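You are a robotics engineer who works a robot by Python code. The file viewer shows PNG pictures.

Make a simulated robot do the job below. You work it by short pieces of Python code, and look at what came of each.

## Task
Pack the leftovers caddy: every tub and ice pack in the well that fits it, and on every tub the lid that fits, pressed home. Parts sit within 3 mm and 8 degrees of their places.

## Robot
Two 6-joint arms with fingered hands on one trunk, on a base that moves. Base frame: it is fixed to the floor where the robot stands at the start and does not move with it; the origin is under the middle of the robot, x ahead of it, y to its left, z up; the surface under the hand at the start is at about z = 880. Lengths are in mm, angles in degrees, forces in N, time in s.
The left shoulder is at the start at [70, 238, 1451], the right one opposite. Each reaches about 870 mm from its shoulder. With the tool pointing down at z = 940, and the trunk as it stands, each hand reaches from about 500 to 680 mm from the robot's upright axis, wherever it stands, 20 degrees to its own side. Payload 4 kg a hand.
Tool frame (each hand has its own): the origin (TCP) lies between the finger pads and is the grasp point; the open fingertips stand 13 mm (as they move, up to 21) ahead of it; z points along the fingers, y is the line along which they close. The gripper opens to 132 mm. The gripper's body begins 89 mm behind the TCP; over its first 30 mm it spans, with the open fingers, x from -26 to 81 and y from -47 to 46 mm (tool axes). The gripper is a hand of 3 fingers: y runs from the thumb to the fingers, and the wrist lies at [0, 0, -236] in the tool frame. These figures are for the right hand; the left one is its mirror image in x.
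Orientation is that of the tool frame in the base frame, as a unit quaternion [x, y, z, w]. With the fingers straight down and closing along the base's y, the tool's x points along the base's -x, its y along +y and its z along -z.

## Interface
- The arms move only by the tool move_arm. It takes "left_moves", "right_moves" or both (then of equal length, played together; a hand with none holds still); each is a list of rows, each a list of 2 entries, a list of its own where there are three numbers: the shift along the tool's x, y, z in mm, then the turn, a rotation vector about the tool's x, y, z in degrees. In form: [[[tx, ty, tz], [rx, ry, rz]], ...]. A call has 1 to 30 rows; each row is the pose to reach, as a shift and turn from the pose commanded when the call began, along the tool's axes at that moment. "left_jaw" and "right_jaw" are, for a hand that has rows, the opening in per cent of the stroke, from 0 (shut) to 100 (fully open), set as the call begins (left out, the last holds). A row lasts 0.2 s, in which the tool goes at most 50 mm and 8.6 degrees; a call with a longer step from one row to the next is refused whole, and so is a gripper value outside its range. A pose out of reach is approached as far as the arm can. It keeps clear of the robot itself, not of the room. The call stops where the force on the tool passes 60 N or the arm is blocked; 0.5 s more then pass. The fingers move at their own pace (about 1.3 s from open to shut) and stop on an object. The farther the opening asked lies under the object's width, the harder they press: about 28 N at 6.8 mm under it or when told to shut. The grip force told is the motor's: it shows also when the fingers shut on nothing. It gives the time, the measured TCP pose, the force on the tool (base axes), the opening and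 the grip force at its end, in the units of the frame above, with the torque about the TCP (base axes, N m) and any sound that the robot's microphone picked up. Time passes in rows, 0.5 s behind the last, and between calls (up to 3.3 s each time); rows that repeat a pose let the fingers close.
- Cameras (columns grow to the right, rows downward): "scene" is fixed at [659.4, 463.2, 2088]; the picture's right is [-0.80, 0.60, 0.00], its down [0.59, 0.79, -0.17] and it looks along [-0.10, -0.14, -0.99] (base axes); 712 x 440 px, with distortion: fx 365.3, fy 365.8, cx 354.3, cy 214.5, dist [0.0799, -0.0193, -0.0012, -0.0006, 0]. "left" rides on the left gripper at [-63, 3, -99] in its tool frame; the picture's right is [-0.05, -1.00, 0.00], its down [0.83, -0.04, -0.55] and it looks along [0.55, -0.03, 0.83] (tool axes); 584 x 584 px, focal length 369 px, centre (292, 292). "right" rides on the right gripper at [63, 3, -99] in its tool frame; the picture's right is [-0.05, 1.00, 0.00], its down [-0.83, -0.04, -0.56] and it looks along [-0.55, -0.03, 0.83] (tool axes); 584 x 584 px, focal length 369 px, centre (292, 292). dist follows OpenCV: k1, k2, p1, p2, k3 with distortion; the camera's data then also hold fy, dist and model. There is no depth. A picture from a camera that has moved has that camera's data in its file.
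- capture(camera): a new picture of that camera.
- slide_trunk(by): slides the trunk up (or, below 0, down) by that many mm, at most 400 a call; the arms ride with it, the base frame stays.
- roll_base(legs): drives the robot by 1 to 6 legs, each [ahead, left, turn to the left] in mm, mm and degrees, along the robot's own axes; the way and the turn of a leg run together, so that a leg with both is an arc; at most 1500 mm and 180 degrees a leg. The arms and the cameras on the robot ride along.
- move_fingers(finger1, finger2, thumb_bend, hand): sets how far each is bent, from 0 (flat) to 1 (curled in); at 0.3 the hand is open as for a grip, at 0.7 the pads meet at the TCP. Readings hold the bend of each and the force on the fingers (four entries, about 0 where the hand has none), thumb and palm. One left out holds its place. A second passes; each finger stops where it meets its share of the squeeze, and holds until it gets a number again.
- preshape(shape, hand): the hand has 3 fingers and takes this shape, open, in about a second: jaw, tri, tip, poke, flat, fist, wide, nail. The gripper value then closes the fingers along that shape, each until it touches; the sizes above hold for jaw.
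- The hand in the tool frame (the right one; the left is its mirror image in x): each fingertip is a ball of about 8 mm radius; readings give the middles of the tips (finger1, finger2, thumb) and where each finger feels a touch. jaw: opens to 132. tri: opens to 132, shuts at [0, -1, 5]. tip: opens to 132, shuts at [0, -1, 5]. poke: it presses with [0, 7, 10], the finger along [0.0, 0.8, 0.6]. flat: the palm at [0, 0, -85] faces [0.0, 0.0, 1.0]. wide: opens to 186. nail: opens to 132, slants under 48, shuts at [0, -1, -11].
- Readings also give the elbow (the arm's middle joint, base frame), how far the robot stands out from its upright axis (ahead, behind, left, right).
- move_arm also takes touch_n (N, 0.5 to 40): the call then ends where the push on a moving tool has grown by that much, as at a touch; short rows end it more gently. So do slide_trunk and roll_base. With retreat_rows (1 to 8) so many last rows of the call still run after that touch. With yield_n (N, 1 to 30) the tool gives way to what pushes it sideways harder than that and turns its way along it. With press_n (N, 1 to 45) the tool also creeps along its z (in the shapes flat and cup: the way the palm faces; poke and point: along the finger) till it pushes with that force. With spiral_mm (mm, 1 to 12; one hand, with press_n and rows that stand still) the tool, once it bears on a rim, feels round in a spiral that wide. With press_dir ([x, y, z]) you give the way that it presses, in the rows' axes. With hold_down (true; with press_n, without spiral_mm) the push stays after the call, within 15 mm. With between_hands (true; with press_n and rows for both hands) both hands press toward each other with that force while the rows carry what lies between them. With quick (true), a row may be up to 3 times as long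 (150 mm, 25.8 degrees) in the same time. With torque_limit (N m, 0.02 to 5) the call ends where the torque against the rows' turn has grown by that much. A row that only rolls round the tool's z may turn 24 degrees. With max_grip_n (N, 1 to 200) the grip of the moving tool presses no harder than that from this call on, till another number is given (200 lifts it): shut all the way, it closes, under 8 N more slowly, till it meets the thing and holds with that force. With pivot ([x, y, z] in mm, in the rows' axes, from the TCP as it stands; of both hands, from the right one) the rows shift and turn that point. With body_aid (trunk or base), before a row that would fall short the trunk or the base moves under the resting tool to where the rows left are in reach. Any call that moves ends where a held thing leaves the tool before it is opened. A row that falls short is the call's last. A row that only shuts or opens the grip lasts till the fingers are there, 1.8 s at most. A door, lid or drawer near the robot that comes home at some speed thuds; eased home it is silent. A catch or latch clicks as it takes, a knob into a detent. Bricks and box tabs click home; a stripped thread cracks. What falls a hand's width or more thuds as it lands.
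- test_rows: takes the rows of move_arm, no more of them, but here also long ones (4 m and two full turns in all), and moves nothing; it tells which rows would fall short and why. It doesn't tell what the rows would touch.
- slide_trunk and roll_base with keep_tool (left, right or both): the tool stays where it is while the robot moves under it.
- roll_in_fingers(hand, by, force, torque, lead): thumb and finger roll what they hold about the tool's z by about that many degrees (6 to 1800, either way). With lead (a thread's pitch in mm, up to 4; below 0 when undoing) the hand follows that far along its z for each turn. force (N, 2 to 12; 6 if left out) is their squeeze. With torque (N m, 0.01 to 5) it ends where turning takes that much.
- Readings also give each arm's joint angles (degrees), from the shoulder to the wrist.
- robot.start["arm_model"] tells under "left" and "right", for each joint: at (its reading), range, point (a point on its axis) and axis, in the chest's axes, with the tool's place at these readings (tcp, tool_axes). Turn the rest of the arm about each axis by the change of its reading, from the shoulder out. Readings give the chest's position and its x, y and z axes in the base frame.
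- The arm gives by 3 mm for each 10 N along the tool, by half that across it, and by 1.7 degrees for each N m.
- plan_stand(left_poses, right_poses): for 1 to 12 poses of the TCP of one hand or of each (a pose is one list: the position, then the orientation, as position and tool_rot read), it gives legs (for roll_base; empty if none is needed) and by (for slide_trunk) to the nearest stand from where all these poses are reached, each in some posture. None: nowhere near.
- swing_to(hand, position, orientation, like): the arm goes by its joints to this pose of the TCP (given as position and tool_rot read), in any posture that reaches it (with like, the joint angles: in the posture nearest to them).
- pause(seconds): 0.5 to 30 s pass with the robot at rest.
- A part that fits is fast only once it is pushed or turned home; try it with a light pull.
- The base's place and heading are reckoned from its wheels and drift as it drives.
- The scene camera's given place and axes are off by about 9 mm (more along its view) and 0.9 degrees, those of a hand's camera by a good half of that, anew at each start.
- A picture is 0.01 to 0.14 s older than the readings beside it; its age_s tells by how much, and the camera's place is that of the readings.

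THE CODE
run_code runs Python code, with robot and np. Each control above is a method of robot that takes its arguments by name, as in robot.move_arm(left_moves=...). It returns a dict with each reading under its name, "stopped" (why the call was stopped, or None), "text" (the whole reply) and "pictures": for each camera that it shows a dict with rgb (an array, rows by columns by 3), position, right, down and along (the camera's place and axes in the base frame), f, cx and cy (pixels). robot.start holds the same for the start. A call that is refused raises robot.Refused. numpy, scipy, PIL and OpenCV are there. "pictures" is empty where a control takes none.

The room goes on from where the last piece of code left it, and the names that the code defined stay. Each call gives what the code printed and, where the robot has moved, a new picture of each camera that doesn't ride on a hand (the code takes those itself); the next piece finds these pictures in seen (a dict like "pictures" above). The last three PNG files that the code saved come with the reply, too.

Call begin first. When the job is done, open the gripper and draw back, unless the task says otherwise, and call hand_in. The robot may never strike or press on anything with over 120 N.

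Request:
begin()

```text
The code runs in /workdir/runs/start0.
time_s: 0.0
left_position: [365.4, 369.3, 1163.0]
left_tool_rot: [0.0, 1.0, 0.0, -0.001]
left_wrist_force: [0.2, 0.6, -0.4]
left_ft_torque: [0.02, 0.01, 0.0]
left_grip_width: 131.8
left_finger_force: 0.1
left_shape: jaw
left_bend: [0.3, 0.3, 0.3]
left_finger forces: [0.1, 0.0, 0.0, 0.0, 0.0, 0.0]
left_fingertips: [[-12.1, 74.0, 4.6], [12.3, 73.7, 4.4], [-0.5, -74.8, 4.3]]
left_joint angles: [-20.1, 112.7, 0.0, 130.2, -86.5, 60.2, -46.7]
left_elbow: [138.5, 528.9, 1557.0]
right_position: [640.4, -34.6, 1212.6]
right_tool_rot: [0.001, 1.0, -0.001, -0.001]
right_wrist_force: [0.8, 0.1, 0.3]
right_ft_torque: [0.01, -0.01, 0.0]
right_grip_width: 131.8
right_finger_force: 0.0
right_shape: jaw
right_bend: [0.3, 0.3, 0.3]
right_finger forces: [0.0, 0.1, 0.0, 0.0, 0.0, 0.1]
right_fingertips: [[12.0, 73.8, 4.9], [-11.4, 74.2, 4.7], [1.4, -75.0, 4.1]]
right_joint angles: [63.2, -21.7, 0.0, 50.8, -10.6, -115.2, -75.0]
right_elbow: [352.2, -118.7, 1345.3]
trunk travel left (down, up): [-897.0, 43.0]
robot x, y, heading: [1.4, -3.5, -0.0]
stands out: [686.0, 235.0, 615.0, 307.0]
chest position: [4.0, 3.2, 1451.1]
chest axes: [[1.0, 0.0, -0.0028], [0.0, 1.0, -0.0015], [0.0028, 0.0015, 1.0]]
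at 0 s; pictures: scene
```

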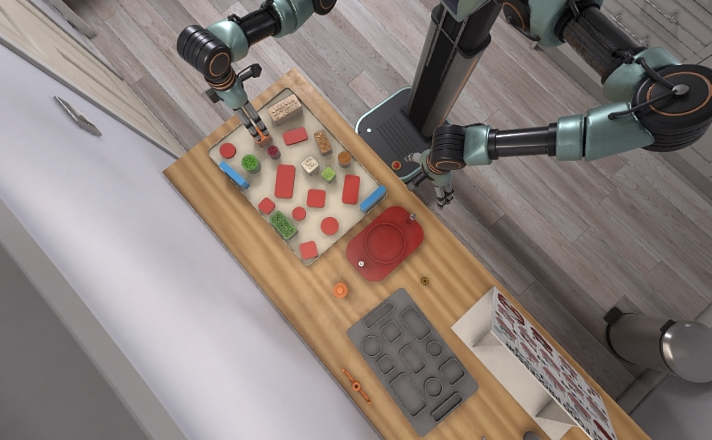

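```python
from PIL import Image
import cv2, time
print(robot.start.keys())
sc=robot.start['pictures']['scene']
print({k:v for k,v in sc.items() if k!='rgb'})
im=Image.fromarray(sc['rgb']); im.crop((180,50,520,440)).resize((1360,1560),Image.LANCZOS).save('s.png')
for c in ['left','right']:
    r=robot.capture(camera=c)
    p=r['pictures'][c]
    print({k:v for k,v in p.items() if k!='rgb'})
    Image.fromarray(p['rgb']).save(c+'.png')
print(robot.start['arm_model'])
```

```text
dict_keys(['stopped', 'text', 'time_s', 'left_position', 'left_tool_rot', 'left_wrist_force', 'left_ft_torque', 'left_grip_width', 'left_finger_force', 'left_shape', 'left_bend', 'left_finger forces', 'left_fingertips', 'left_joint angles', 'left_elbow', 'right_position', 'right_tool_rot', 'right_wrist_force', 'right_ft_torque', 'right_grip_width', 'right_finger_force', 'right_shape', 'right_bend', 'right_finger forces', 'right_fingertips', 'right_joint angles', 'right_elbow', 'trunk travel left (down, up)', 'robot x, y, heading', 'stands out', 'chest position', 'chest axes', 'pictures', 'arm_model'])
{'position': array([ 659.4,  463.2, 2088. ]), 'right': array([-0.8023,  0.5969,  0.    ]), 'down': array([ 0.5881,  0.7904, -0.1715]), 'along': array([-0.1024, -0.1376, -0.9852]), 'f': 365.3, 'cx': 354.3, 'cy': 214.5, 'fy': 365.8, 'dist': array([ 0.0799, -0.0193, -0.0012, -0.0006,  0.    ]), 'model': 'radial', 'age_s': 0.041}
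{'position': array([ 427.3,  371.1, 1262.8]), 'right': array([ 5.030e-02, -9.988e-01, -1.000e-04]), 'down': array([-0.8302, -0.0419,  0.5559]), 'along': array([-0.5551, -0.0279, -0.8313]), 'f': 369.2, 'cx': 292.0, 'cy': 292.0, 'age_s': 0.049}
{'position': array([ 575.5,  -31.2, 1312.4]), 'right': array([ 5.230e-02,  9.986e-01, -9.000e-04]), 'down': array([ 0.8304, -0.043 ,  0.5555]), 'along': array([ 0.5547, -0.0298, -0.8315]), 'f': 369.2, 'cx': 292.0, 'cy': 292.0, 'age_s': 0.027}
{'left': {'at': [-20.12, 112.68, 0.0, 130.2, -86.47, 60.18, -46.67], 'range': [[-66.0, 170.0], [-23.0, 147.0], [0.0, 0.0], [2.0, 144.0], [-164.0, 164.0], [-115.0, 115.0], [-172.0, 172.0]], 'point': [[66.0, 165.7, 0.9], [66.0, 235.5, 1.0], [78.6, 324.2, 36.0], [136.3, 531.1, 107.4], [221.3, 492.2, 59.1], [357.1, 364.6, -47.2], [357.3, 364.6, -102.2]], 'axis': [[0.0, -1.0, -0.0015], [0.9399, 0.0005, -0.3413], [0.0, 0.0, 0.0], [-0.3149, 0.3869, -0.8667], [-0.633, 0.5948, 0.4955], [0.6865, 0.7271, 0.0041], [-0.0043, -0.0016, 1.0]], 'slides': [False, False, False, False, False, False, False], 'tcp': [358.1, 364.9, -283.6], 'tool_axes': [[-1.0, 0.0004, -0.0043], [0.0004, 1.0, 0.0016], [0.0043, 0.0016, -1.0]]}, 'right': {'at': [63.25, -21.73, 0.0, 50.77, -10.61, -115.2, -74.97], 'range': [[-66.0, 170.0], [-23.0, 147.0], [0.0, 0.0], [2.0, 144.0], [-164.0, 164.0], [-115.0, 115.0], [-172.0, 172.0]], 'point': [[66.0, -170.0, 0.4], [66.0, -239.8, 0.3], [145.8, -204.2, -39.7], [345.6, -121.0, -106.1], [444.4, -88.8, -89.2], [631.5, -38.7, 3.0], [631.8, -38.6, -52.0]], 'axis': [[0.0, -1.0, -0.0015], [-0.4477, 0.0013, -0.8942], [0.0, 0.0, 0.0], [0.331, -0.9287, -0.1671], [0.8721, 0.2335, 0.43], [0.259, -0.9659, -0.0008], [0.0042, 0.002, -1.0]], 'slides': [False, False, False, False, False, False, False], 'tcp':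 [632.5, -38.3, -233.3], 'tool_axes': [[-1.0, 0.0005, -0.0042], [0.0005, 1.0, 0.002], [0.0042, 0.002, -1.0]]}}
at 0 s; pictures: s.png, left.png, right.png
```

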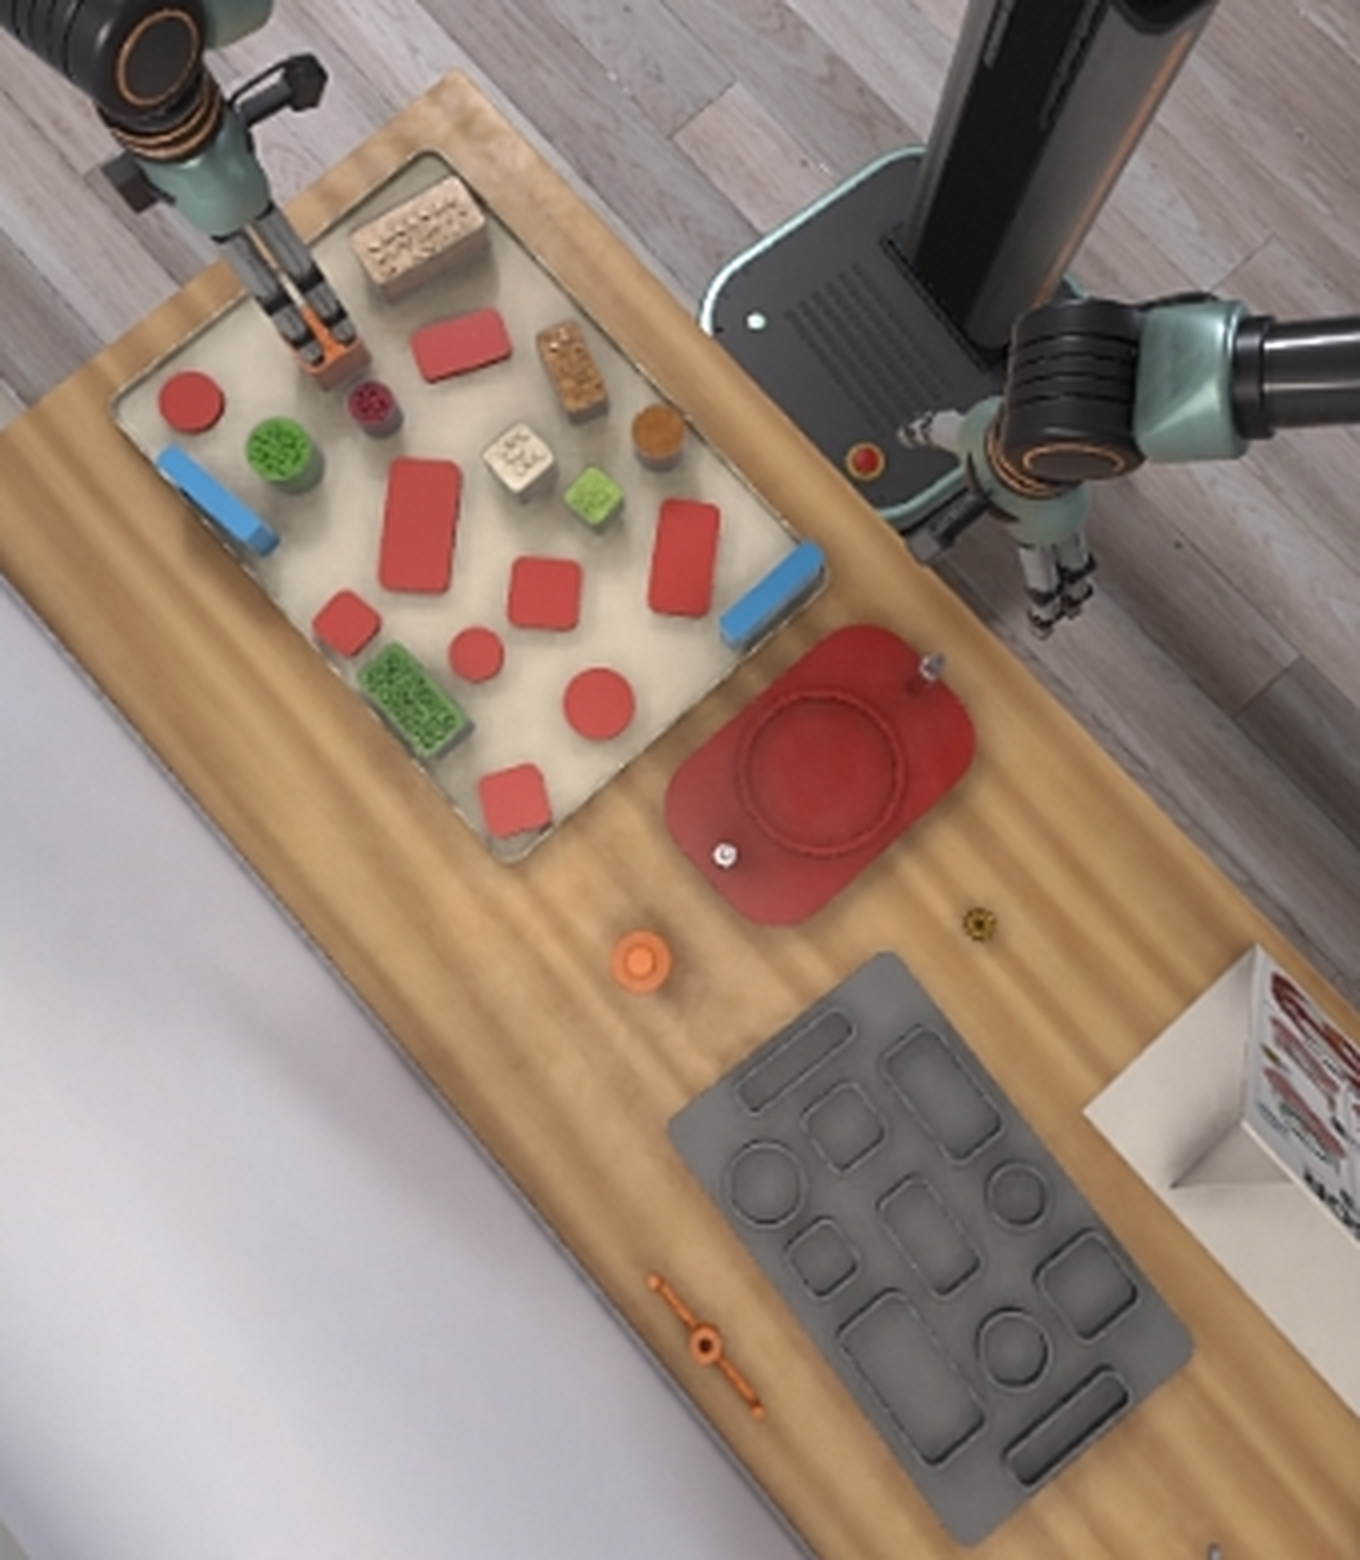

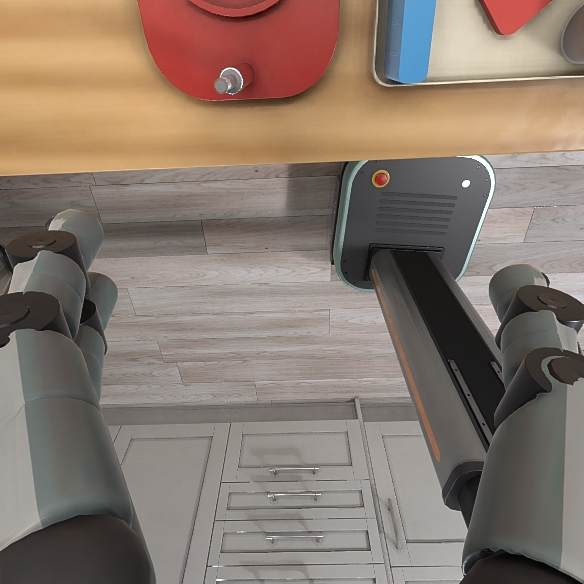

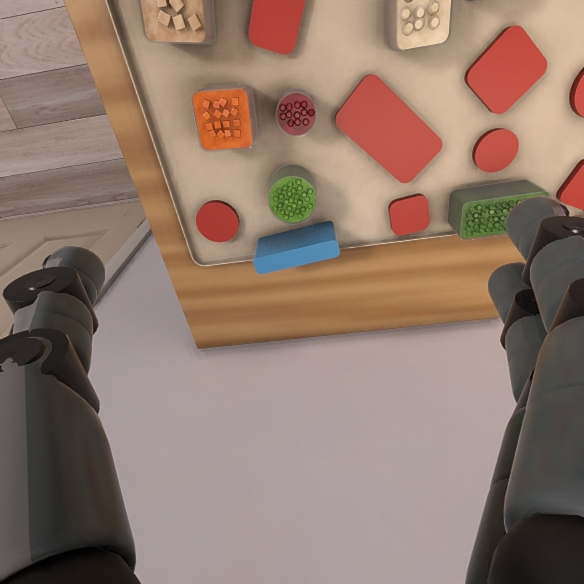

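```python
lib = r'''
import numpy as np, cv2, time, pickle
from PIL import Image, ImageDraw
from scipy.spatial.transform import Rotation as Rot
from scipy.optimize import least_squares
np.set_printoptions(precision=2, suppress=True, linewidth=160)
def camR(p): return np.stack([p['right'],p['down'],p['along']],1)
def orth(M):
    u,s,vt=np.linalg.svd(M); return u@vt
def proj(p,P):
    P=np.asarray(P,float); q=(P-p['position'])@camR(p)
    x=q[...,0]/q[...,2]; y=q[...,1]/q[...,2]
    if 'dist' in p:
        k1,k2,p1,p2,k3=p['dist']; r2=x*x+y*y; k=1+k1*r2+k2*r2*r2+k3*r2**3
        x,y=x*k+2*p1*x*y+p2*(r2+2*x*x), y*k+p1*(r2+2*y*y)+2*p2*x*y
    return np.stack([x*p['f']+p['cx'],y*p.get('fy',p['f'])+p['cy']],-1)
def ray(p,uv):
    uv=np.asarray(uv,float); sh=uv.shape[:-1]; uv=uv.reshape(-1,2)
    if 'dist' in p:
        K=np.array([[p['f'],0,p['cx']],[0,p['fy'],p['cy']],[0,0,1]])
        xy=cv2.undistortPoints(uv.reshape(-1,1,2),K,np.array(p['dist'])).reshape(-1,2)
    else: xy=(uv-[p['cx'],p['cy']])/p['f']
    d=np.c_[xy,np.ones(len(xy))]@camR(p).T
    return d.reshape(sh+(3,))
def back(p,uv,z):
    d=ray(p,uv); t=(z-p['position'][2])/d[...,2]
    return p['position']+d*t[...,None]
def rect(p,x0,x1,y0,y1,z,s,grid=50,interp=cv2.INTER_CUBIC):
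    # picture: up = +x, left = +y
    xs=x1-np.arange(int((x1-x0)*s))/s; ys=y1-np.arange(int((y1-y0)*s))/s
    X,Y=np.meshgrid(xs,ys,indexing='ij'); P=np.stack([X,Y,np.full_like(X,z)],-1)
    uv=proj(p,P).astype(np.float32)
    bad=((P-p['position'])@p['along'])<=0; uv[bad]=-100
    im=cv2.remap(p['rgb'],uv[...,0],uv[...,1],interp)
    if grid:
        for x in np.arange(np.ceil(x0/grid)*grid,x1,grid):
            r=int((x1-x)*s); cv2.line(im,(0,r),(12,r),(255,255,0),1); cv2.putText(im,str(int(x)),(14,r+4),0,0.4,(255,255,0),1)
            for y in np.arange(np.ceil(y0/grid)*grid,y1,grid):
                c=int((y1-y)*s); cv2.drawMarker(im,(c,r),(0,255,255),cv2.MARKER_CROSS,5,1)
        for y in np.arange(np.ceil(y0/grid)*grid,y1,grid):
            c=int((y1-y)*s); cv2.line(im,(c,0),(c,12),(255,255,0),1); cv2.putText(im,str(int(y)),(c-12,24),0,0.4,(255,255,0),1)
    return im
def save(im,name,scale=1):
    if scale!=1: im=cv2.resize(im,None,fx=scale,fy=scale,interpolation=cv2.INTER_CUBIC)
    Image.fromarray(im).save(name)
'''
open('lib.py','w').write(lib); exec(lib)
sc0=robot.start['pictures']['scene']
save(rect(sc0,150,1000,-250,1350,880,1.0,100),'s.png')
print(robot.start['text'][:300])
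print([m for m in dir(robot) if not m.startswith('_')])
r=robot.capture(camera='right'); print(r.keys())
```

```text
time_s: 0.0
left_position: [365.4, 369.3, 1163.0]
left_tool_rot: [0.0, 1.0, 0.0, -0.001]
left_wrist_force: [0.2, 0.6, -0.4]
left_ft_torque: [0.02, 0.01, 0.0]
left_grip_width: 131.8
left_finger_force: 0.1
left_shape: jaw
left_bend: [0.3, 0.3, 0.3]
left_finger forces: [0.1, 0.0, 0.0, 0.0, 0.0, 0.0]
le
['Refused', 'start']
dict_keys(['stopped', 'text', 'taken', 'pictures'])
at 0 s; pictures: s.png
```

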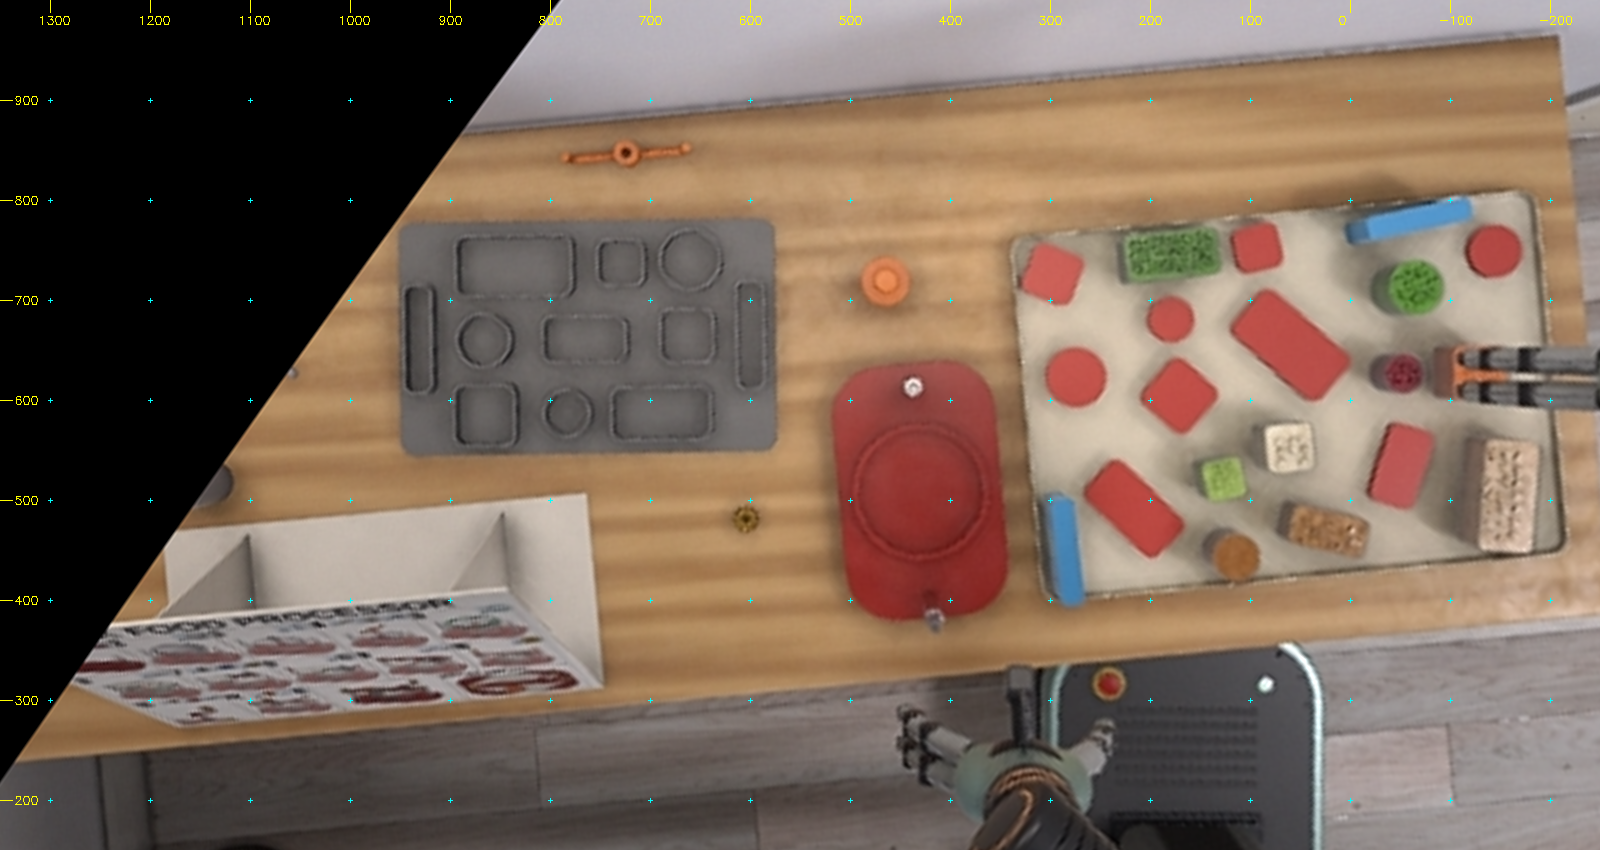

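```python
lib2 = r'''
AM=robot.start['arm_model']
def fk(h,q,allp=False):
    m=AM[h]; R=np.eye(3); t=np.zeros(3); pts=[]
    for i in range(7):
        a=np.array(m['axis'][i]); p=np.array(m['point'][i]); pts.append(R@p+t)
        if np.linalg.norm(a)<0.5: continue
        Ri=Rot.from_rotvec(a/np.linalg.norm(a)*np.radians(q[i]-m['at'][i])).as_matrix()
        t=R@(p-Ri@p)+t; R=R@Ri
    P=R@np.array(m['tcp'])+t; RR=R@orth(np.array(m['tool_axes']).T)
    return (P,RR,np.array(pts)) if allp else (P,RR)
IDX=[0,1,3,4,5,6]
def ik(h,P,R,q0):
    rg=np.array(AM[h]['range'])[IDX]
    def f(x):
        q=np.zeros(7); q[IDX]=x; p,r=fk(h,q)
        return np.r_[p-P,200*Rot.from_matrix(r@R.T).as_rotvec()]
    x0=np.clip(np.array(q0,float)[IDX],rg[:,0]+.01,rg[:,1]-.01)
    s=least_squares(f,x0,bounds=(rg[:,0],rg[:,1]),max_nfev=60)
    q=np.zeros(7); q[IDX]=s.x
    return q,np.linalg.norm(s.fun)
def Rz(a): return Rot.from_euler('z',a,degrees=True).as_matrix()
def Ry(a): return Rot.from_euler('y',a,degrees=True).as_matrix()
def Rx(a): return Rot.from_euler('x',a,degrees=True).as_matrix()
R0=np.diag([-1.,1,-1])
def down(yaw=0,tilt=0,roll=0): return Rz(yaw)@Ry(tilt)@Rx(roll)@R0   # tilt>0: fingers point to -x
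'''
open('lib2.py','w').write(lib2); exec(lib2)
q0=AM['right']['at']
print(fk('right',q0))
# reach map for right arm, chest frame, tool down
for dz in [-520,-420,-320]:
  print('tcp z rel chest',dz)
  for x in [400,500,600,650,700]:
    row=[]
    for y in [-500,-350,-240,-100,50]:
        best=None
        q,e=ik('right',np.array([x,y,dz]),down(0),[30,20,0,80,-60,-60,-30])
        row.append((np.round(q[IDX]).astype(int).tolist() if e<1 else 'x%d'%e))
    print(x,row)
```

```text
(array([ 632.5,  -38.3, -233.3]), array([[-1.,  0.,  0.],
       [ 0.,  1.,  0.],
       [-0.,  0., -1.]]))
tcp z rel chest -520
400 [[-2, 43, 85, 44, -85, -94], [-3, 22, 101, 22, -97, -86], [-2, 0, 104, 0, -102, -90], 'x14', 'x93']
500 [[23, 31, 60, 28, -87, -105], [17, 16, 79, 15, -96, -93], [16, 0, 82, 0, -98, -90], [17, -19, 76, -18, -94, -86], 'x55']
600 ['x13', [41, 11, 42, 8, -84, -98], [38, 0, 48, 0, -86, -90], [42, -14, 38, -10, -82, -79], 'x28']
650 ['x42', 'x13', 'x7', 'x17', 'x50']
700 ['x72', 'x44', 'x38', 'x48', 'x80']
tcp z rel chest -420
400 [[-4, 59, 98, 58, -90, -83], [1, 30, 114, 33, -112, -77], 'x16', 'x33', 'x115']
500 [[23, 38, 76, 35, -101, -99], [20, 19, 92, 19, -112, -89], 'x1', 'x1', 'x77']
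600 [[50, 26, 37, 16, -91, -111], [39, 13, 62, 10, -102, -96], [38, 0, 66, 0, -104, -90], [40, -16, 59, -12, -101, -82], 'x29']
650 ['x17', [54, 11, 37, 6, -91, -99], [51, 0, 44, 0, -95, -90], [56, -13, 32, -7, -89, -79], 'x31']
700 ['x47', 'x20', 'x14', 'x24', 'x55']
tcp z rel chest -320
400 [[-7, 81, 106, 79, -86, -74], 'x12', 'x58', 'x81', 'x145']
500 [[29, 43, 84, 41, -114, -95], 'x32', 'x58', 'x46', 'x92']
600 [[53, 29, 51, 18, -107, -108], 'x7', 'x17', [45, -18, 69, -14, -115, -83], 'x39']
650 ['x3', [56, 12, 51, 7, -107, -98], [54, 0, 56, 0, -110, -90], [57, -15, 47, -8, -106, -80], 'x26']
700 ['x33', 'x6', [77, 0, 11, 0, -88, -90], 'x10', 'x42']
at 0 s; pictures: none, as the robot has not moved
```

```python
lib3 = r'''
S={'r':robot.start}
def upd(r):
    if 'right_position' in r: S['r']=r
    return r
def pose(h='right',r=None):
    r=r or S['r']; return np.array(r[h+'_position'],float), Rot.from_quat(r[h+'_tool_rot']).as_matrix()
def quat(R): return Rot.from_matrix(R).as_quat().tolist()
def chest(r=None):
    r=r or S['r']; return np.array(r['chest position'],float), orth(np.array(r['chest axes'],float).T)
def mkrows(P0,Ra,way,step=40,astep=7):
    rows=[]; Pc,Rc=P0,Ra
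    for P,R in way:
        P=np.array(P,float); R=Rc if R is None else R
        rv=Rot.from_matrix(Rc.T@R).as_rotvec()
        n=max(1,int(np.ceil(max(np.linalg.norm(P-Pc)/step,np.degrees(np.linalg.norm(rv))/astep))))
        for k in range(1,n+1):
            p=Pc+(P-Pc)*k/n; r=Rc@Rot.from_rotvec(rv*k/n).as_matrix()
            rows.append([(Ra.T@(p-P0)).tolist(),np.degrees(Rot.from_matrix(Ra.T@r).as_rotvec()).tolist()])
        Pc,Rc=P,R
    return rows
def brief(r,h='right'):
    P,R=pose(h,r); e=Rot.from_matrix(R@R0.T).as_euler('ZYX',degrees=True)
    print(h,'P',P,'ypr',e,'F',r[h+'_wrist_force'],'T',r[h+'_ft_torque'],'w',r[h+'_grip_width'],'g',r[h+'_finger_force'],'stop',r['stopped'])
def extra(r):
    for l in r['text'].split('\n'):
        k=l.split(':')[0]
        if not (k.startswith('left_') or k.startswith('right_') or k in('time_s','trunk travel left (down, up)','robot x, y, heading','stands out','chest position','chest axes')): print('   >',l)
def go(P,R=None,h='right',step=40,astep=7,jaw=None,quiet=False,hold=0,**kw):
    P=np.array(P,float)
    while True:
        P0,Ra=pose(h); rows=mkrows(P0,Ra,[(P,R)],step,astep); rows+= [rows[-1]]*hold
        a={h+'_moves':rows[:30]}; a.update(kw)
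        if jaw is not None: a[h+'_jaw']=jaw
        r=upd(robot.move_arm(**a))
        if len(rows)<=30 or r['stopped']: break
    if not quiet or r['stopped']: brief(r,h); extra(r)
    return r
def cap(c='right'):
    p=robot.capture(camera=c)['pictures'][c]; p=dict(p)
    if c!='scene': p['tool']=pose(c); p['q']=S['r'][c+'_joint angles']
    p['base']=S['r']['robot x, y, heading']
    return p
def ikb(h,P,R,q0=None):
    c,C=chest(); q0=S['r'][h+'_joint angles'] if q0 is None else q0
    return ik(h,C.T@(np.array(P)-c),C.T@R,q0)
'''
open('lib3.py','w').write(lib3); exec(lib3)
for P,R in [([250,430,1200],down(0,-30)),([230,450,1180],down(0,-60)),([200,450,1100],down(0,-80)),([250,400,1050],down(0,-80))]:
    print(ikb('left',P,R))
P0,Ra=pose('left')
rows=mkrows(P0,Ra,[([250,450,1180],down(0,-60))])
print(robot.test_rows(left_moves=rows)['text'])
```

```text
(array([  -9.09,   90.06,    0.  ,  144.  , -110.82,   95.19,  -31.25]), np.float64(135.56689297433263))
(array([ -48.96,  103.15,    0.  ,  144.  , -164.  ,   80.83,   11.8 ]), np.float64(198.50786594967767))
(array([ -66.  ,  130.12,    0.  ,  144.  , -164.  ,   88.55,   53.91]), np.float64(230.87927001012463))
(array([ -66.  ,   37.73,    0.  ,  107.36, -132.71,  -47.62, -105.07]), np.float64(22.989242488038457))
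left hand would fall short: row 1, 2, 3, 4, 5, 6, 7, 8, 9 (row 1: the arm can't take that pose from this posture; short by 12.0 mm and 5.0 degrees; the last pose is in reach with the trunk moved by -500.0 mm; with body_aid the robot looks for a place from which the rows are in reach)
left fingertips at the last pose, as now bent (base frame): [[258.0, 523.0, 1190.0], [246.0, 523.0, 1169.0], [251.0, 374.0, 1180.0]]
at 0 s; pictures: scene
```

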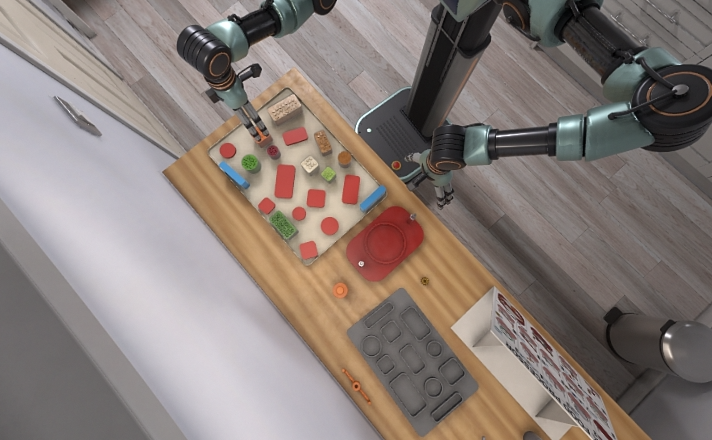

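```python
for q in [[0,10,0,5,0,0,0],[-30,10,0,60,0,0,0],[-45,10,0,90,0,0,0],[-50,15,0,90,0,-30,-90],[-50,15,0,90,0,30,90],[-50,15,0,90,0,30,-90]]:
    P,R,pts=fk('left',q,True); print(q,P,'z',R[:,2],'x',R[:,0],'elbow',pts[3],'wrist',pts[5])
```

```text
[0, 10, 0, 5, 0, 0, 0] [ 116.61  388.39 -858.23] z [ 0.09  0.17 -0.98] x [-0.    0.98  0.18] elbow [  96.81  291.63 -314.5 ] wrist [  95.37  347.07 -626.43]
[-30, 10, 0, 60, 0, 0, 0] [ 188.53  344.77 -775.71] z [ 0.51  0.09 -0.86] x [0.09 0.98 0.15] elbow [ -65.11  291.59 -287.63] wrist [  68.87  323.86 -572.9 ]
[-45, 10, 0, 90, 0, 0, 0] [ 235.13  297.38 -653.84] z [ 0.71  0.   -0.71] x [0.12 0.98 0.12] elbow [-135.37  291.52 -243.85] wrist [  67.5   297.04 -487.14]
[-50, 15, 0, 90, 0, -30, -90] [  74.75  357.92 -711.15] z [ 0.19  0.13 -0.97] x [ 0.96 -0.22  0.16] elbow [-151.33  318.79 -221.43] wrist [  29.99  326.88 -481.1 ]
[-50, 15, 0, 90, 0, 30, 90] [ 249.31  296.52 -563.97] z [ 0.93 -0.13 -0.35] x [-0.32  0.23 -0.92] elbow [-151.33  318.79 -221.43] wrist [  29.99  326.88 -481.1 ]
[-50, 15, 0, 90, 0, 30, -90] [ 249.29  296.51 -564.01] z [ 0.93 -0.13 -0.35] x [ 0.32 -0.23  0.92] elbow [-151.33  318.79 -221.43] wrist [  29.99  326.88 -481.1 ]
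at 0 s; pictures: none, as the robot has not moved
```

```python
def jpath(h,qs,n=12):
    c,C=chest(); out=[]; q0=np.array(S['r'][h+'_joint angles'],float)
    for q1 in qs:
        q1=np.array(q1,float)
        for k in range(1,n+1):
            q=q0+(q1-q0)*k/n; P,R,pts=fk(h,q,True); out.append((c+C@P,C@R,pts@C.T+c,q))
        q0=q1
    return out
path=jpath('left',[[-50,75,0,115,-70,50,-20],[-55,22,0,85,0,25,90]],8)
for P,R,pts,q in path: print(P,'wr',pts[5],'el',pts[3],'z',R[:,2])
```

```text
[ 346.91  355.58 1139.06] wr [ 359.26  380.   1373.87] el [ 137.36  543.58 1530.01] z [-0.05 -0.1  -0.99]
[ 330.9   343.53 1113.77] wr [ 354.01  391.97 1344.  ] el [ 130.58  550.68 1502.95] z [-0.1  -0.2  -0.97]
[ 313.57  331.91 1090.14] wr [ 344.98  403.41 1313.28] el [ 120.36  555.67 1476.78] z [-0.13 -0.3  -0.94]
[ 295.01  320.91 1068.08] wr [ 331.98  414.13 1282.16] el [ 106.85  558.52 1452.  ] z [-0.16 -0.39 -0.91]
[ 275.25  310.67 1047.47] wr [ 314.85  423.93 1251.16] el [  90.29  559.21 1429.06] z [-0.17 -0.48 -0.86]
[ 254.26  301.3  1028.18] wr [ 293.55  432.6  1220.81] el [  70.99  557.73 1408.39] z [-0.17 -0.56 -0.81]
[ 231.98  292.87 1010.13] wr [ 268.09  439.94 1191.66] el [  49.32  554.09 1390.37] z [-0.15 -0.62 -0.77]
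[208.27 285.41 993.25] wr [ 238.58  445.75 1164.29] el [  25.67  548.32 1375.31] z [-0.13 -0.68 -0.72]
[222.17 274.19 987.49] wr [ 215.63  456.33 1138.06] el [  -2.34  536.68 1353.49] z [ 0.03 -0.77 -0.64]
[236.94 272.39 979.47] wr [ 188.77  462.64 1111.28] el [ -29.6   521.06 1333.26] z [ 0.2  -0.8  -0.56]
[248.87 279.54 967.46] wr [ 158.45  463.99 1084.45] el [ -55.71  501.67 1314.87] z [ 0.38 -0.78 -0.5 ]
[254.39 293.78 950.26] wr [ 125.24  459.79 1058.17] el [ -80.3   478.77 1298.52] z [ 0.55 -0.7  -0.46]
[250.49 312.04 927.36] wr [  89.84  449.57 1033.03] el [-102.98  452.66 1284.4 ] z [ 0.68 -0.58 -0.45]
[235.08 330.4  899.1 ] wr [  53.05  432.98 1009.67] el [-123.41  423.69 1272.64] z [ 0.77 -0.43 -0.47]
[207.33 344.49 866.64] wr [ 15.75 409.85 988.74] el [-141.28  392.26 1263.35] z [ 0.81 -0.28 -0.52]
[167.77 350.02 831.91] wr [-21.09 380.2  970.86] el [-156.29  358.77 1256.58] z [ 0.8  -0.13 -0.59]
at 0 s; pictures: none, as the robot has not moved
```

```python
def goway(way,h='right',step=40,astep=7,jaw=None,quiet=False,**kw):
    way=list(way)
    while way:
        P0,Ra=pose(h); k=len(way)
        while k>1 and len(mkrows(P0,Ra,way[:k],step,astep))>30: k-=1
        rows=mkrows(P0,Ra,way[:k],step,astep)
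        a={h+'_moves':rows[:30]}; a.update(kw)
        if jaw is not None: a[h+'_jaw']=jaw
        r=upd(robot.move_arm(**a))
        if r['stopped']: break
        if len(rows)<=30: way=way[k:]
    if not quiet or r['stopped']: brief(r,h); extra(r)
    return r
r=goway([(P,R) for P,R,_,_ in path],'left')
print(r['left_joint angles'], r['stands out'], r['chest position'])
p=cap('left'); save(p['rgb'],'l.png')
```

```text
left P [166.9 347.7 834.1] ypr [-34.22 -51.39  20.01] F [0.0, 0.0, -0.3] T [0.01, -0.01, 0.01] w 131.8 g 0.0 stop None
   > left joints allow a turn about the tool's z of: [260.0, -80.0]
[-55.6, 22.0, 0.0, 85.5, 0.5, 25.3, 89.5] [686.0, 235.0, 433.0, 307.0] [1.8, 1.9, 1451.1]
at 13 s; pictures: scene, l.png
```

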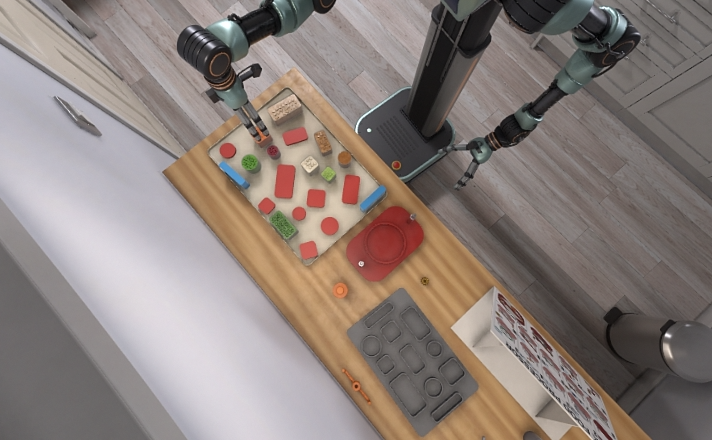

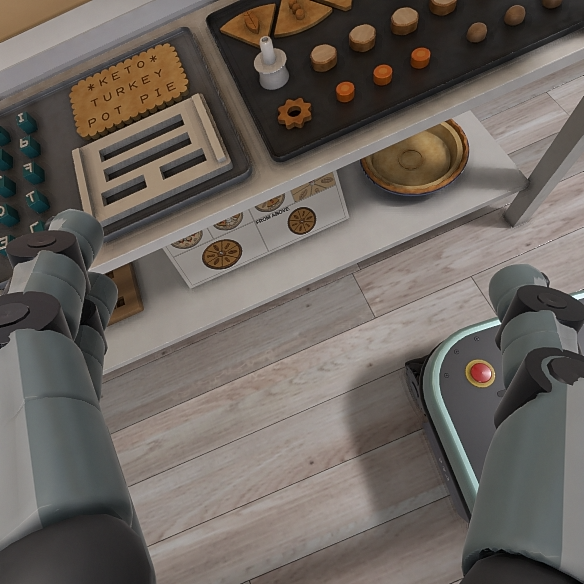

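```python
def reachmap(dz):
    xs=np.arange(700,-401,-50); ys=np.arange(0,-901,-50)
    print('dz',dz); print('      '+' '.join('%4d'%y for y in ys))
    for x in xs:
        row=[]
        for y in ys:
            P=np.array([x,y,dz]); 
            if np.linalg.norm(P+[0,0,236]-[66,-240,0])>650: row.append('   .'); continue
            ok=None
            for q0 in ([20,30,0,80,30,-90,-90],[-20,60,0,80,80,-70,-60]):
                q,e=ik('right',P,down(np.degrees(np.arctan2(y+240,x-66))),q0)
                if e<0.5:
                    rg=np.array(AM['right']['range'])[IDX]; ok=min((q[IDX]-rg[:,0]).min(),(rg[:,1]-q[IDX]).min(),q[3]-10); break
            row.append('%4d'%ok if ok is not None else '   x')
        print('%5d '%x+' '.join(row))
t=time.time()
reachmap(-540); reachmap(-400); print(time.time()-t)
```

```text
dz -540
         0  -50 -100 -150 -200 -250 -300 -350 -400 -450 -500 -550 -600 -650 -700 -750 -800 -850 -900
  700    .    .    .    .    .    .    .    .    .    .    .    .    .    .    .    .    .    .    .
  650    .    .    .    .    .    .    .    .    .    .    .    .    .    .    .    .    .    .    .
  600    .    x    9   14   19   24   28   25   13    x    .    .    .    .    .    .    .    .    .
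  550    x    2    7   12   18   24   25   27   29   33   21    .    .    .    .    .    .    .    .
  500    x    x    4   10   17   20   21   22   25   27   31   32    x    .    .    .    .    .    .
  450    x    x    1    8   16   17   18   20   23   26   29   33   36    0    .    .    .    .    .
  400    x    x    x    5   15   16   17   20   24   28   32   35   37   35    x    .    .    .    .
  350    x    x    x    2   13   16   18   22   27   33   37   41   42   43   28    .    .    .    .
  300    x    x    x    x   12   18   20   26   33   39   38   39   42   49   41    4    .    .    .
  250    x    x    x    x   10   20   21   24   28   25   21   19   22   30   43   27    .    .    .
  200    x    x    x    x    7   15   17   19   16    7    x    x    x    x   23   35    .    .    .
  150    x    x    x    x    6   12   13   10    2    x    x    x    x    x    x   26    x    .    .
  100    x    x    x    x    4    6    4    x    x    x    x    x    x    x    x   11    5    .    .
   50    x    x    x    x    x    x    x    x    x    x    x    x    x    x    x    1    7    .    .
    0    x    x    x    x    x    x    x    x    x    x    x    x    x    x    x    x    x    .    .
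  -50    x    x    x    x    x    x    x    x    x    x    x    x    x    x    x    x    x    .    .
 -100    x    x    x    x    x    x    x    x    x    x    x    x    x    x    x    x    .    .    .
 -150    x    x    x    x    x    x    x    x    x    x    x    x    x    x    x    6    .    .    .
 -200    x    x    x    x    x    x    x    x    x    x    x    x    x    x    x    .    .    .    .
 -250    x    x    x    x    x    x    x    x    x    x    x    x    x    x    3    .    .    .    .
 -300    x    x    x    x    x    x    x    x    x    x    x    x    x    x    .    .    .    .    .
 -350    x    x    x    x    x    x    x    x    x    x    x    x    x    .    .    .    .    .    .
 -400    x    x    x    x    x    x    x    x    x    x    x   -7    .    .    .    .    .    .    .
dz -400
         0  -50 -100 -150 -200 -250 -300 -350 -400 -450 -500 -550 -600 -650 -700 -750 -800 -850 -900
  700    .    .    .    .    .    .    .    .    .    .    .    .    .    .    .    .    .    .    .
  650    .    5    9   13   17   16   17   19   22    x    .    .    .    .    .    .    .    .    .
  600    x    1    6    8    7    7    8    9   12   15   20    0    .    .    .    .    .    .    .
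  550    x    x    3    2    1    1    1    3    6    9   13   17   24    .    .    .    .    .    .
  500    x    x    x    x    x    x    x    0    3    7   10   14   18   23    .    .    .    .    .
  450    x    x    x    x    x    x    x    x    4    9   13   17   19   21   25    .    .    .    .
  400    x    x    x    x    x    x    x    0    9   17   24   28   29   28   26   18    .    .    .
  350    x    x    x    x    x    x    x    7   22   28    x    x    x    x   39   30    x    .    .
  300    x    x    x    x    x    x    1   10    x    x    x    x    x    x    x   39   20    .    .
  250    x    x    x    x    x    x    0    x    x    x    x    x    x    x    x    x   34    .    .
  200    x    x    x    x    x    x    x    x    x    x    x    x    x    x    x    x    x    x    .
  150    x    x    x    x    x    x    x    x    x    x    x    x    x    x    x    x    x    8    .
  100    x    x    x    x    x    x    x    x    x    x    x    x    x    x    x    x    x   16    .
   50    x    x    x    x    x    x    x    x    x    x    x    x    x    x    x    x    x    x    .
    0    x    x    x    x    x    x    x    x    x    x    x    x    x    x    x    x    x    0    .
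  -50    x    x    x    x    x    x    x    x    x    x    x    x    x    x    x    x    x    x    .
 -100    x    x    x    x    x    x    x    x    x    x    x    x    x    x    x    x    x    .    .
 -150    x    x    x    x    x    x    x    x    x    x    x    x    x    x    x    x    x    .    .
 -200    x    x    x    x    x    x    x    x    x    x    x    x    x    x    x    x    x    .    .
 -250    x    x    x    x    x    x    x    x    x    x    x    x    x    x    x    x    .    .    .
 -300    x    x    x    x    x    x    x    x    x    x    x    x    x    x    x    x    .    .    .
 -350    x    x    x    x    x    x    x    x    x    x    x    x    x    x    x    .    .    .    .
 -400    x    x    x    x    x    x    x    x    x    x    x    x    x    x    .    .    .    .    .
110.17855477333069
at 13 s; pictures: none, as the robot has not moved
```

```python
r=upd(robot.slide_trunk(by=35)); print(r['chest position'], r['trunk travel left (down, up)'])
P0,Ra=pose()
way=[([620,-100,1200],down(0,0)),([560,-200,1100],down(0,15)),([500,-330,1090],down(0,10)),([400,-500,1090],down(-40,0))]
q=S['r']['right_joint angles']
for P,R in way:
    q,e=ikb('right',P,R,q); print(q,e)
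```

```text
[3.3, 2.2, 1483.3] [-932.0, 8.0]
[  52.37  -16.64    0.     62.67  -11.62 -115.    -81.8 ] 9.576401775707108
[  47.51   -4.25    0.     52.06   -2.34 -115.    -87.21] 23.332712448054938
[  22.93   17.9     0.     89.18   20.57 -115.    -88.95] 33.639062985093
[ -6.01  65.03   0.   101.02  64.39 -88.76 -40.02] 1.7566353045821695e-13
at 14 s; pictures: scene
```

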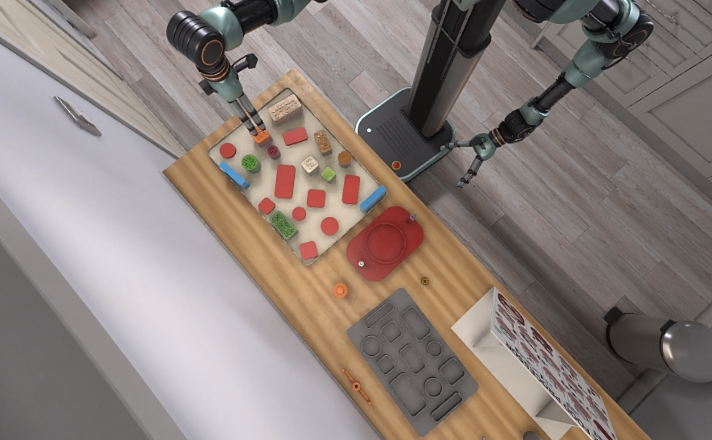

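```python
way=[([620,-100,1170],down(0,-8)),([590,-300,1100],down(-10,-5)),([420,-500,1090],down(-40,0))]
q=S['r']['right_joint angles']
for P,R in way:
    q,e=ikb('right',P,R,q); print(q,e)
print(ikb('right',[420,-500,1090],down(-70),q))
r=goway(way[:1]); p0=cap(); save(p0['rgb'],'r.png')
r=goway(way[1:]); print(r['right_joint angles'],r['stands out'],r['right_elbow'])
```

```text
[  42.65  -18.57    0.     74.75  -16.2  -110.14  -84.9 ] 1.313197054759001e-13
[  33.42    8.37    0.     80.12    6.83 -108.74  -81.86] 3.3830294076196934e-13
[  1.39  57.66   0.    97.19  58.01 -95.28 -43.91] 3.671268604878229e-12
(array([  1.39,  57.67,   0.  ,  97.19,  58.01, -95.27, -13.91]), np.float64(3.3379683996828493e-13))
right P [ 628.4  -76.7 1200.5] ypr [ 0.   -5.04  0.  ] F [0.3, 0.0, 0.4] T [-0.02, -0.01, -0.01] w 131.8 g 0.1 stop None
   > right hand out of reach, approached as far as the arm can: row 2 (row 2: the arm would meet the robot's body; short by 4.0 mm and 0.0 degrees)
   > right joints allow a turn about the tool's z of: [250.0, -90.0]
right P [ 417.2 -500.4 1091.9] ypr [-39.62  -0.07   0.15] F [0.4, 0.6, 0.4] T [0.0, -0.03, 0.01] w 131.8 g 0.1 stop None
   > right joints allow a turn about the tool's z of: [210.0, -120.0]
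[0.1, 59.1, 0.0, 98.2, 59.4, -94.1, -43.1] [485.0, 236.0, 431.0, 587.0] [101.2, -514.1, 1318.4]
at 18 s; pictures: scene, r.png
```

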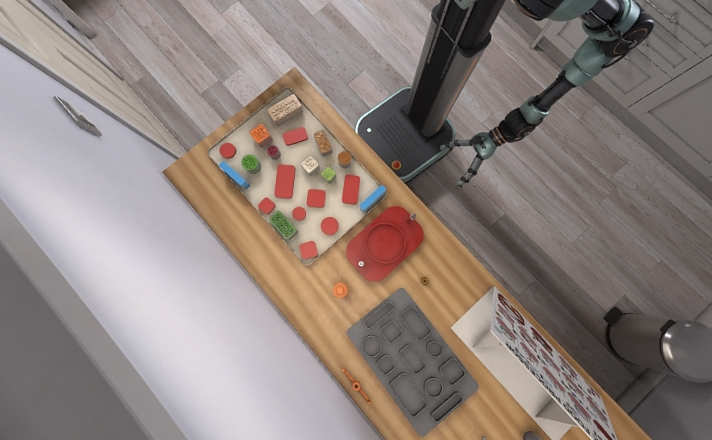

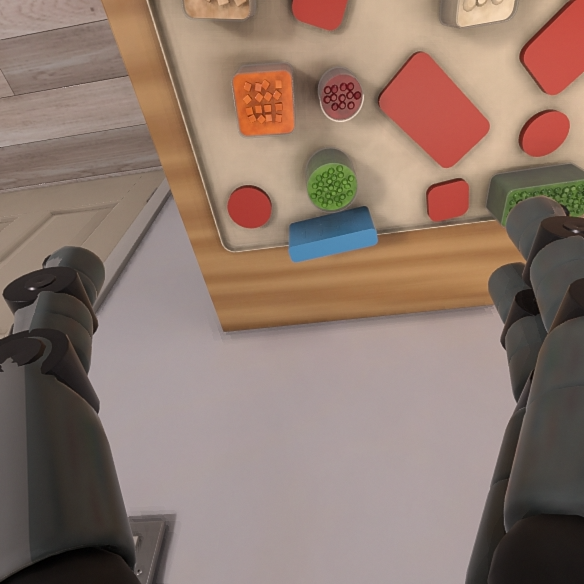

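```python
sc_clear=seen['scene']
r=upd(robot.roll_base(legs=[[0,0,90],[-330,-50,0]])); brief(r); extra(r); print(r['robot x, y, heading'],r['chest position'],r['stands out'])
p=cap(); save(p['rgb'],'r.png')
```

```text
right P [ 546.7   97.4 1091.6] ypr [51.44 -0.1   0.21] F [0.0, 0.2, -0.4] T [0.01, 0.04, 0.01] w 131.8 g 0.1 stop None
[54.3, -329.6, 91.1] [56.5, -329.8, 1483.5] [485.0, 264.0, 432.0, 586.0]
at 25 s; pictures: scene, r.png
```

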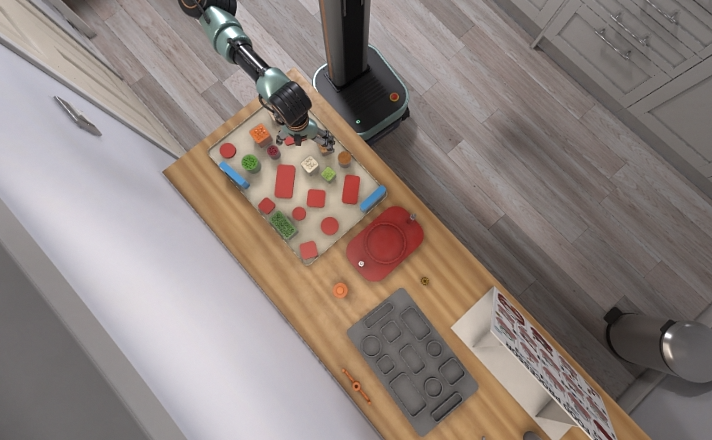

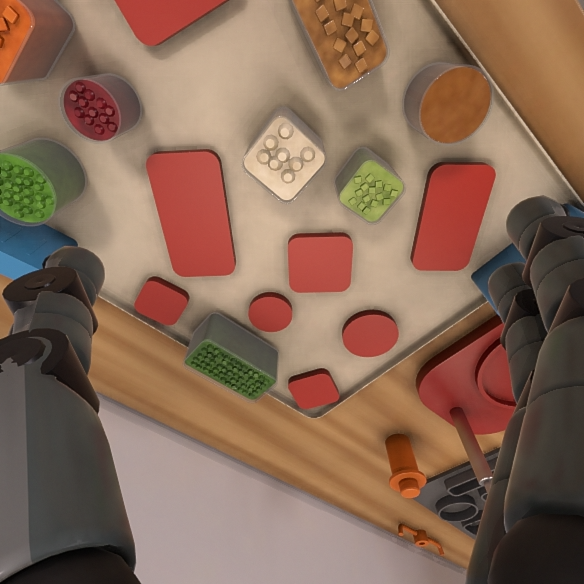

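```python
lib4 = r'''
def rod(a,th):
    K=np.array([[0,-a[2],a[1]],[a[2],0,-a[0]],[-a[1],a[0],0]]); return np.eye(3)+np.sin(th)*K+(1-np.cos(th))*K@K
_M={h:dict(a=[np.array(AM[h]['axis'][i])/np.linalg.norm(AM[h]['axis'][i]) for i in IDX],p=[np.array(AM[h]['point'][i]) for i in IDX],at=np.array(AM[h]['at'])[IDX],rg=np.array(AM[h]['range'])[IDX],tcp=np.array(AM[h]['tcp']),T=orth(np.array(AM[h]['tool_axes']).T)) for h in AM}
def fkj(h,x):
    m=_M[h]; R=np.eye(3); t=np.zeros(3); A=[];Pp=[]
    for i in range(6):
        A.append(R@m['a'][i]); Pp.append(R@m['p'][i]+t)
        Ri=rod(m['a'][i],np.radians(x[i]-m['at'][i])); t=R@(m['p'][i]-Ri@m['p'][i])+t; R=R@Ri
    P=R@m['tcp']+t; A=np.array(A); Pp=np.array(Pp)
    return P,R@m['T'],np.vstack([np.cross(A,P-Pp).T,200*A.T]),Pp
def ik(h,P,R,q0):
    m=_M[h]; x=np.array(q0,float)[IDX]
    for it in range(40):
        p,r,J,_=fkj(h,x); e=np.r_[P-p,200*cv2.Rodrigues(R@r.T)[0].ravel()]
        if np.linalg.norm(e)<0.01: break
        d=np.degrees(np.linalg.solve(J.T@J+25*np.eye(6),J.T@e)); d*=min(1,20/np.abs(d).max()); x=x+d
    q=np.zeros(7); q[IDX]=x
    return q,np.linalg.norm(e)
def margin(q,h='right'):
    rg=_M[h]['rg']; x=np.array(q)[IDX]
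    return min((x-rg[:,0]).min(),(rg[:,1]-x).min(),q[3]-15)
def check(way,h='right',q=None,start=None):
    q=S['r'][h+'_joint angles'] if q is None else q; Pc,Rc=pose(h) if start is None else start; out=[]
    for P,R in way:
        P=np.array(P,float); rv=Rot.from_matrix(Rc.T@R).as_rotvec(); n=max(1,int(max(np.linalg.norm(P-Pc)/60,np.degrees(np.linalg.norm(rv))/25))); m=999
        for k in range(1,n+1):
            q,e=ikb(h,Pc+(P-Pc)*k/n,Rc@Rot.from_rotvec(rv*k/n).as_matrix(),q); m=min(m,margin(q,h) if e<1 else -99)
        out.append((round(m),np.round(q[IDX]).astype(int).tolist())); Pc,Rc=P,R
    return out
def U(yaw): return np.array([np.cos(np.radians(yaw)),np.sin(np.radians(yaw)),0])
'''
open('lib4.py','w').write(lib4); exec(lib4)
def vw(tx,ty,z,yaw,tilt=0,b=40): return (np.array([tx,ty,z])-b*U(yaw),down(yaw,tilt))
way=[vw(600,60,1070,90),vw(600,40,1070,135),vw(560,-60,1040,90),vw(600,60,1070,45),vw(600,60,1070,0),vw(600,60,1080,-45),vw(600,60,1080,-90),
     vw(560,0,1080,-135,15,60),vw(560,60,1060,-135,0),vw(540,170,1040,-90),vw(650,-60,1040,-60),vw(680,-40,1030,0),vw(640,120,1030,0),vw(520,150,1030,20),vw(520,-60,1030,20)]
for w,c in zip(way,check(way)): print(w[0],c)
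```

```text
[ 600.   20. 1070.] (-99, [-34, 93, 101, 86, -57, -76])
[ 628.28   11.72 1070.  ] (-99, [-34, 92, 98, 88, -57, -126])
[ 560. -100. 1040.] (-99, [-52, 89, 120, 71, -49, -59])
[ 571.72   31.72 1070.  ] (-99, [-25, 81, 104, 75, -68, -29])
[ 560.   60. 1070.] (34, [-13, 69, 101, 67, -81, 11])
[ 571.72   88.28 1080.  ] (25, [-2, 61, 95, 61, -90, 50])
[ 600.  100. 1080.] (23, [3, 59, 88, 59, -92, 89])
[ 602.43   42.43 1080.  ] (-99, [-30, 83, 112, 62, -60, 162])
[ 588.28   88.28 1060.  ] (26, [-2, 59, 90, 59, -89, 136])
[ 540.  210. 1040.] (17, [29, 32, 65, 28, -98, 78])
[ 630.    -25.36 1040.  ] (-99, [-30, 77, 100, 74, -63, 70])
[ 640.  -40. 1030.] (-99, [-33, 77, 99, 74, -60, 9])
[ 600.  120. 1030.] (24, [9, 49, 78, 48, -91, -8])
[ 482.41  136.32 1030.  ] (14, [10, 35, 91, 35, -101, -18])
[ 482.41  -73.68 1030.  ] (-99, [-41, 75, 126, 63, -65, 13])
at 25 s; pictures: none, as the robot has not moved
```

```python
r=upd(robot.roll_base(legs=[[-90,-15,0]])); brief(r); print(r['robot x, y, heading'])
way=[vw(600,60,1070,90),vw(580,40,1070,135),vw(560,10,1030,90),vw(600,60,1070,45),vw(600,40,1070,0),vw(600,20,1080,-45),vw(600,-20,1080,-90),
     vw(560,-40,1070,-135,15,60),vw(560,0,1060,-135,0),vw(520,80,1030,-90),vw(650,-60,1030,-60),vw(690,-40,1020,0),vw(640,60,1030,10),vw(500,110,1030,30),vw(520,-30,1020,0),vw(520,-60,1020,-90)]
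for w,c in zip(way,check(way)): print(w[0],c)
```

```text
right P [ 563.     7.3 1091.1] ypr [51.44 -0.2   0.16] F [0.7, 0.5, 0.1] T [0.0, 0.0, -0.01] w 131.8 g 0.0 stop None
[71.6, -418.4, 91.1]
[ 600.   20. 1070.] (20, [6, 54, 87, 54, -95, -91])
[ 608.28   11.72 1070.  ] (23, [4, 57, 87, 56, -92, -136])
[ 560.  -30. 1030.] (30, [-9, 57, 98, 56, -85, -82])
[ 571.72   31.72 1070.  ] (17, [9, 49, 89, 49, -98, -45])
[ 560.   40. 1070.] (15, [11, 46, 89, 46, -100, 0])
[ 571.72   48.28 1080.  ] (14, [13, 46, 86, 46, -101, 43])
[ 600.   20. 1080.] (20, [6, 55, 88, 55, -95, 89])
[ 602.43    2.43 1070.  ] (19, [-16, 69, 104, 53, -73, 153])
[ 588.28   28.28 1060.  ] (19, [8, 50, 86, 50, -96, 133])
[ 520.  120. 1030.] (17, [27, 28, 69, 25, -98, 81])
[ 630.    -25.36 1030.  ] (18, [-7, 62, 86, 62, -81, 58])
[ 650.  -40. 1020.] (36, [-11, 64, 84, 65, -77, -5])
[ 600.61   53.05 1030.  ] (21, [15, 43, 74, 42, -94, -20])
[ 465.36   90.   1030.  ] (12, [19, 25, 83, 24, -103, -32])
[ 480.  -30. 1020.] (13, [-7, 43, 107, 43, -96, 12])
[ 520.  -20. 1020.] (21, [-5, 48, 101, 47, -92, 99])
at 27 s; pictures: scene
```

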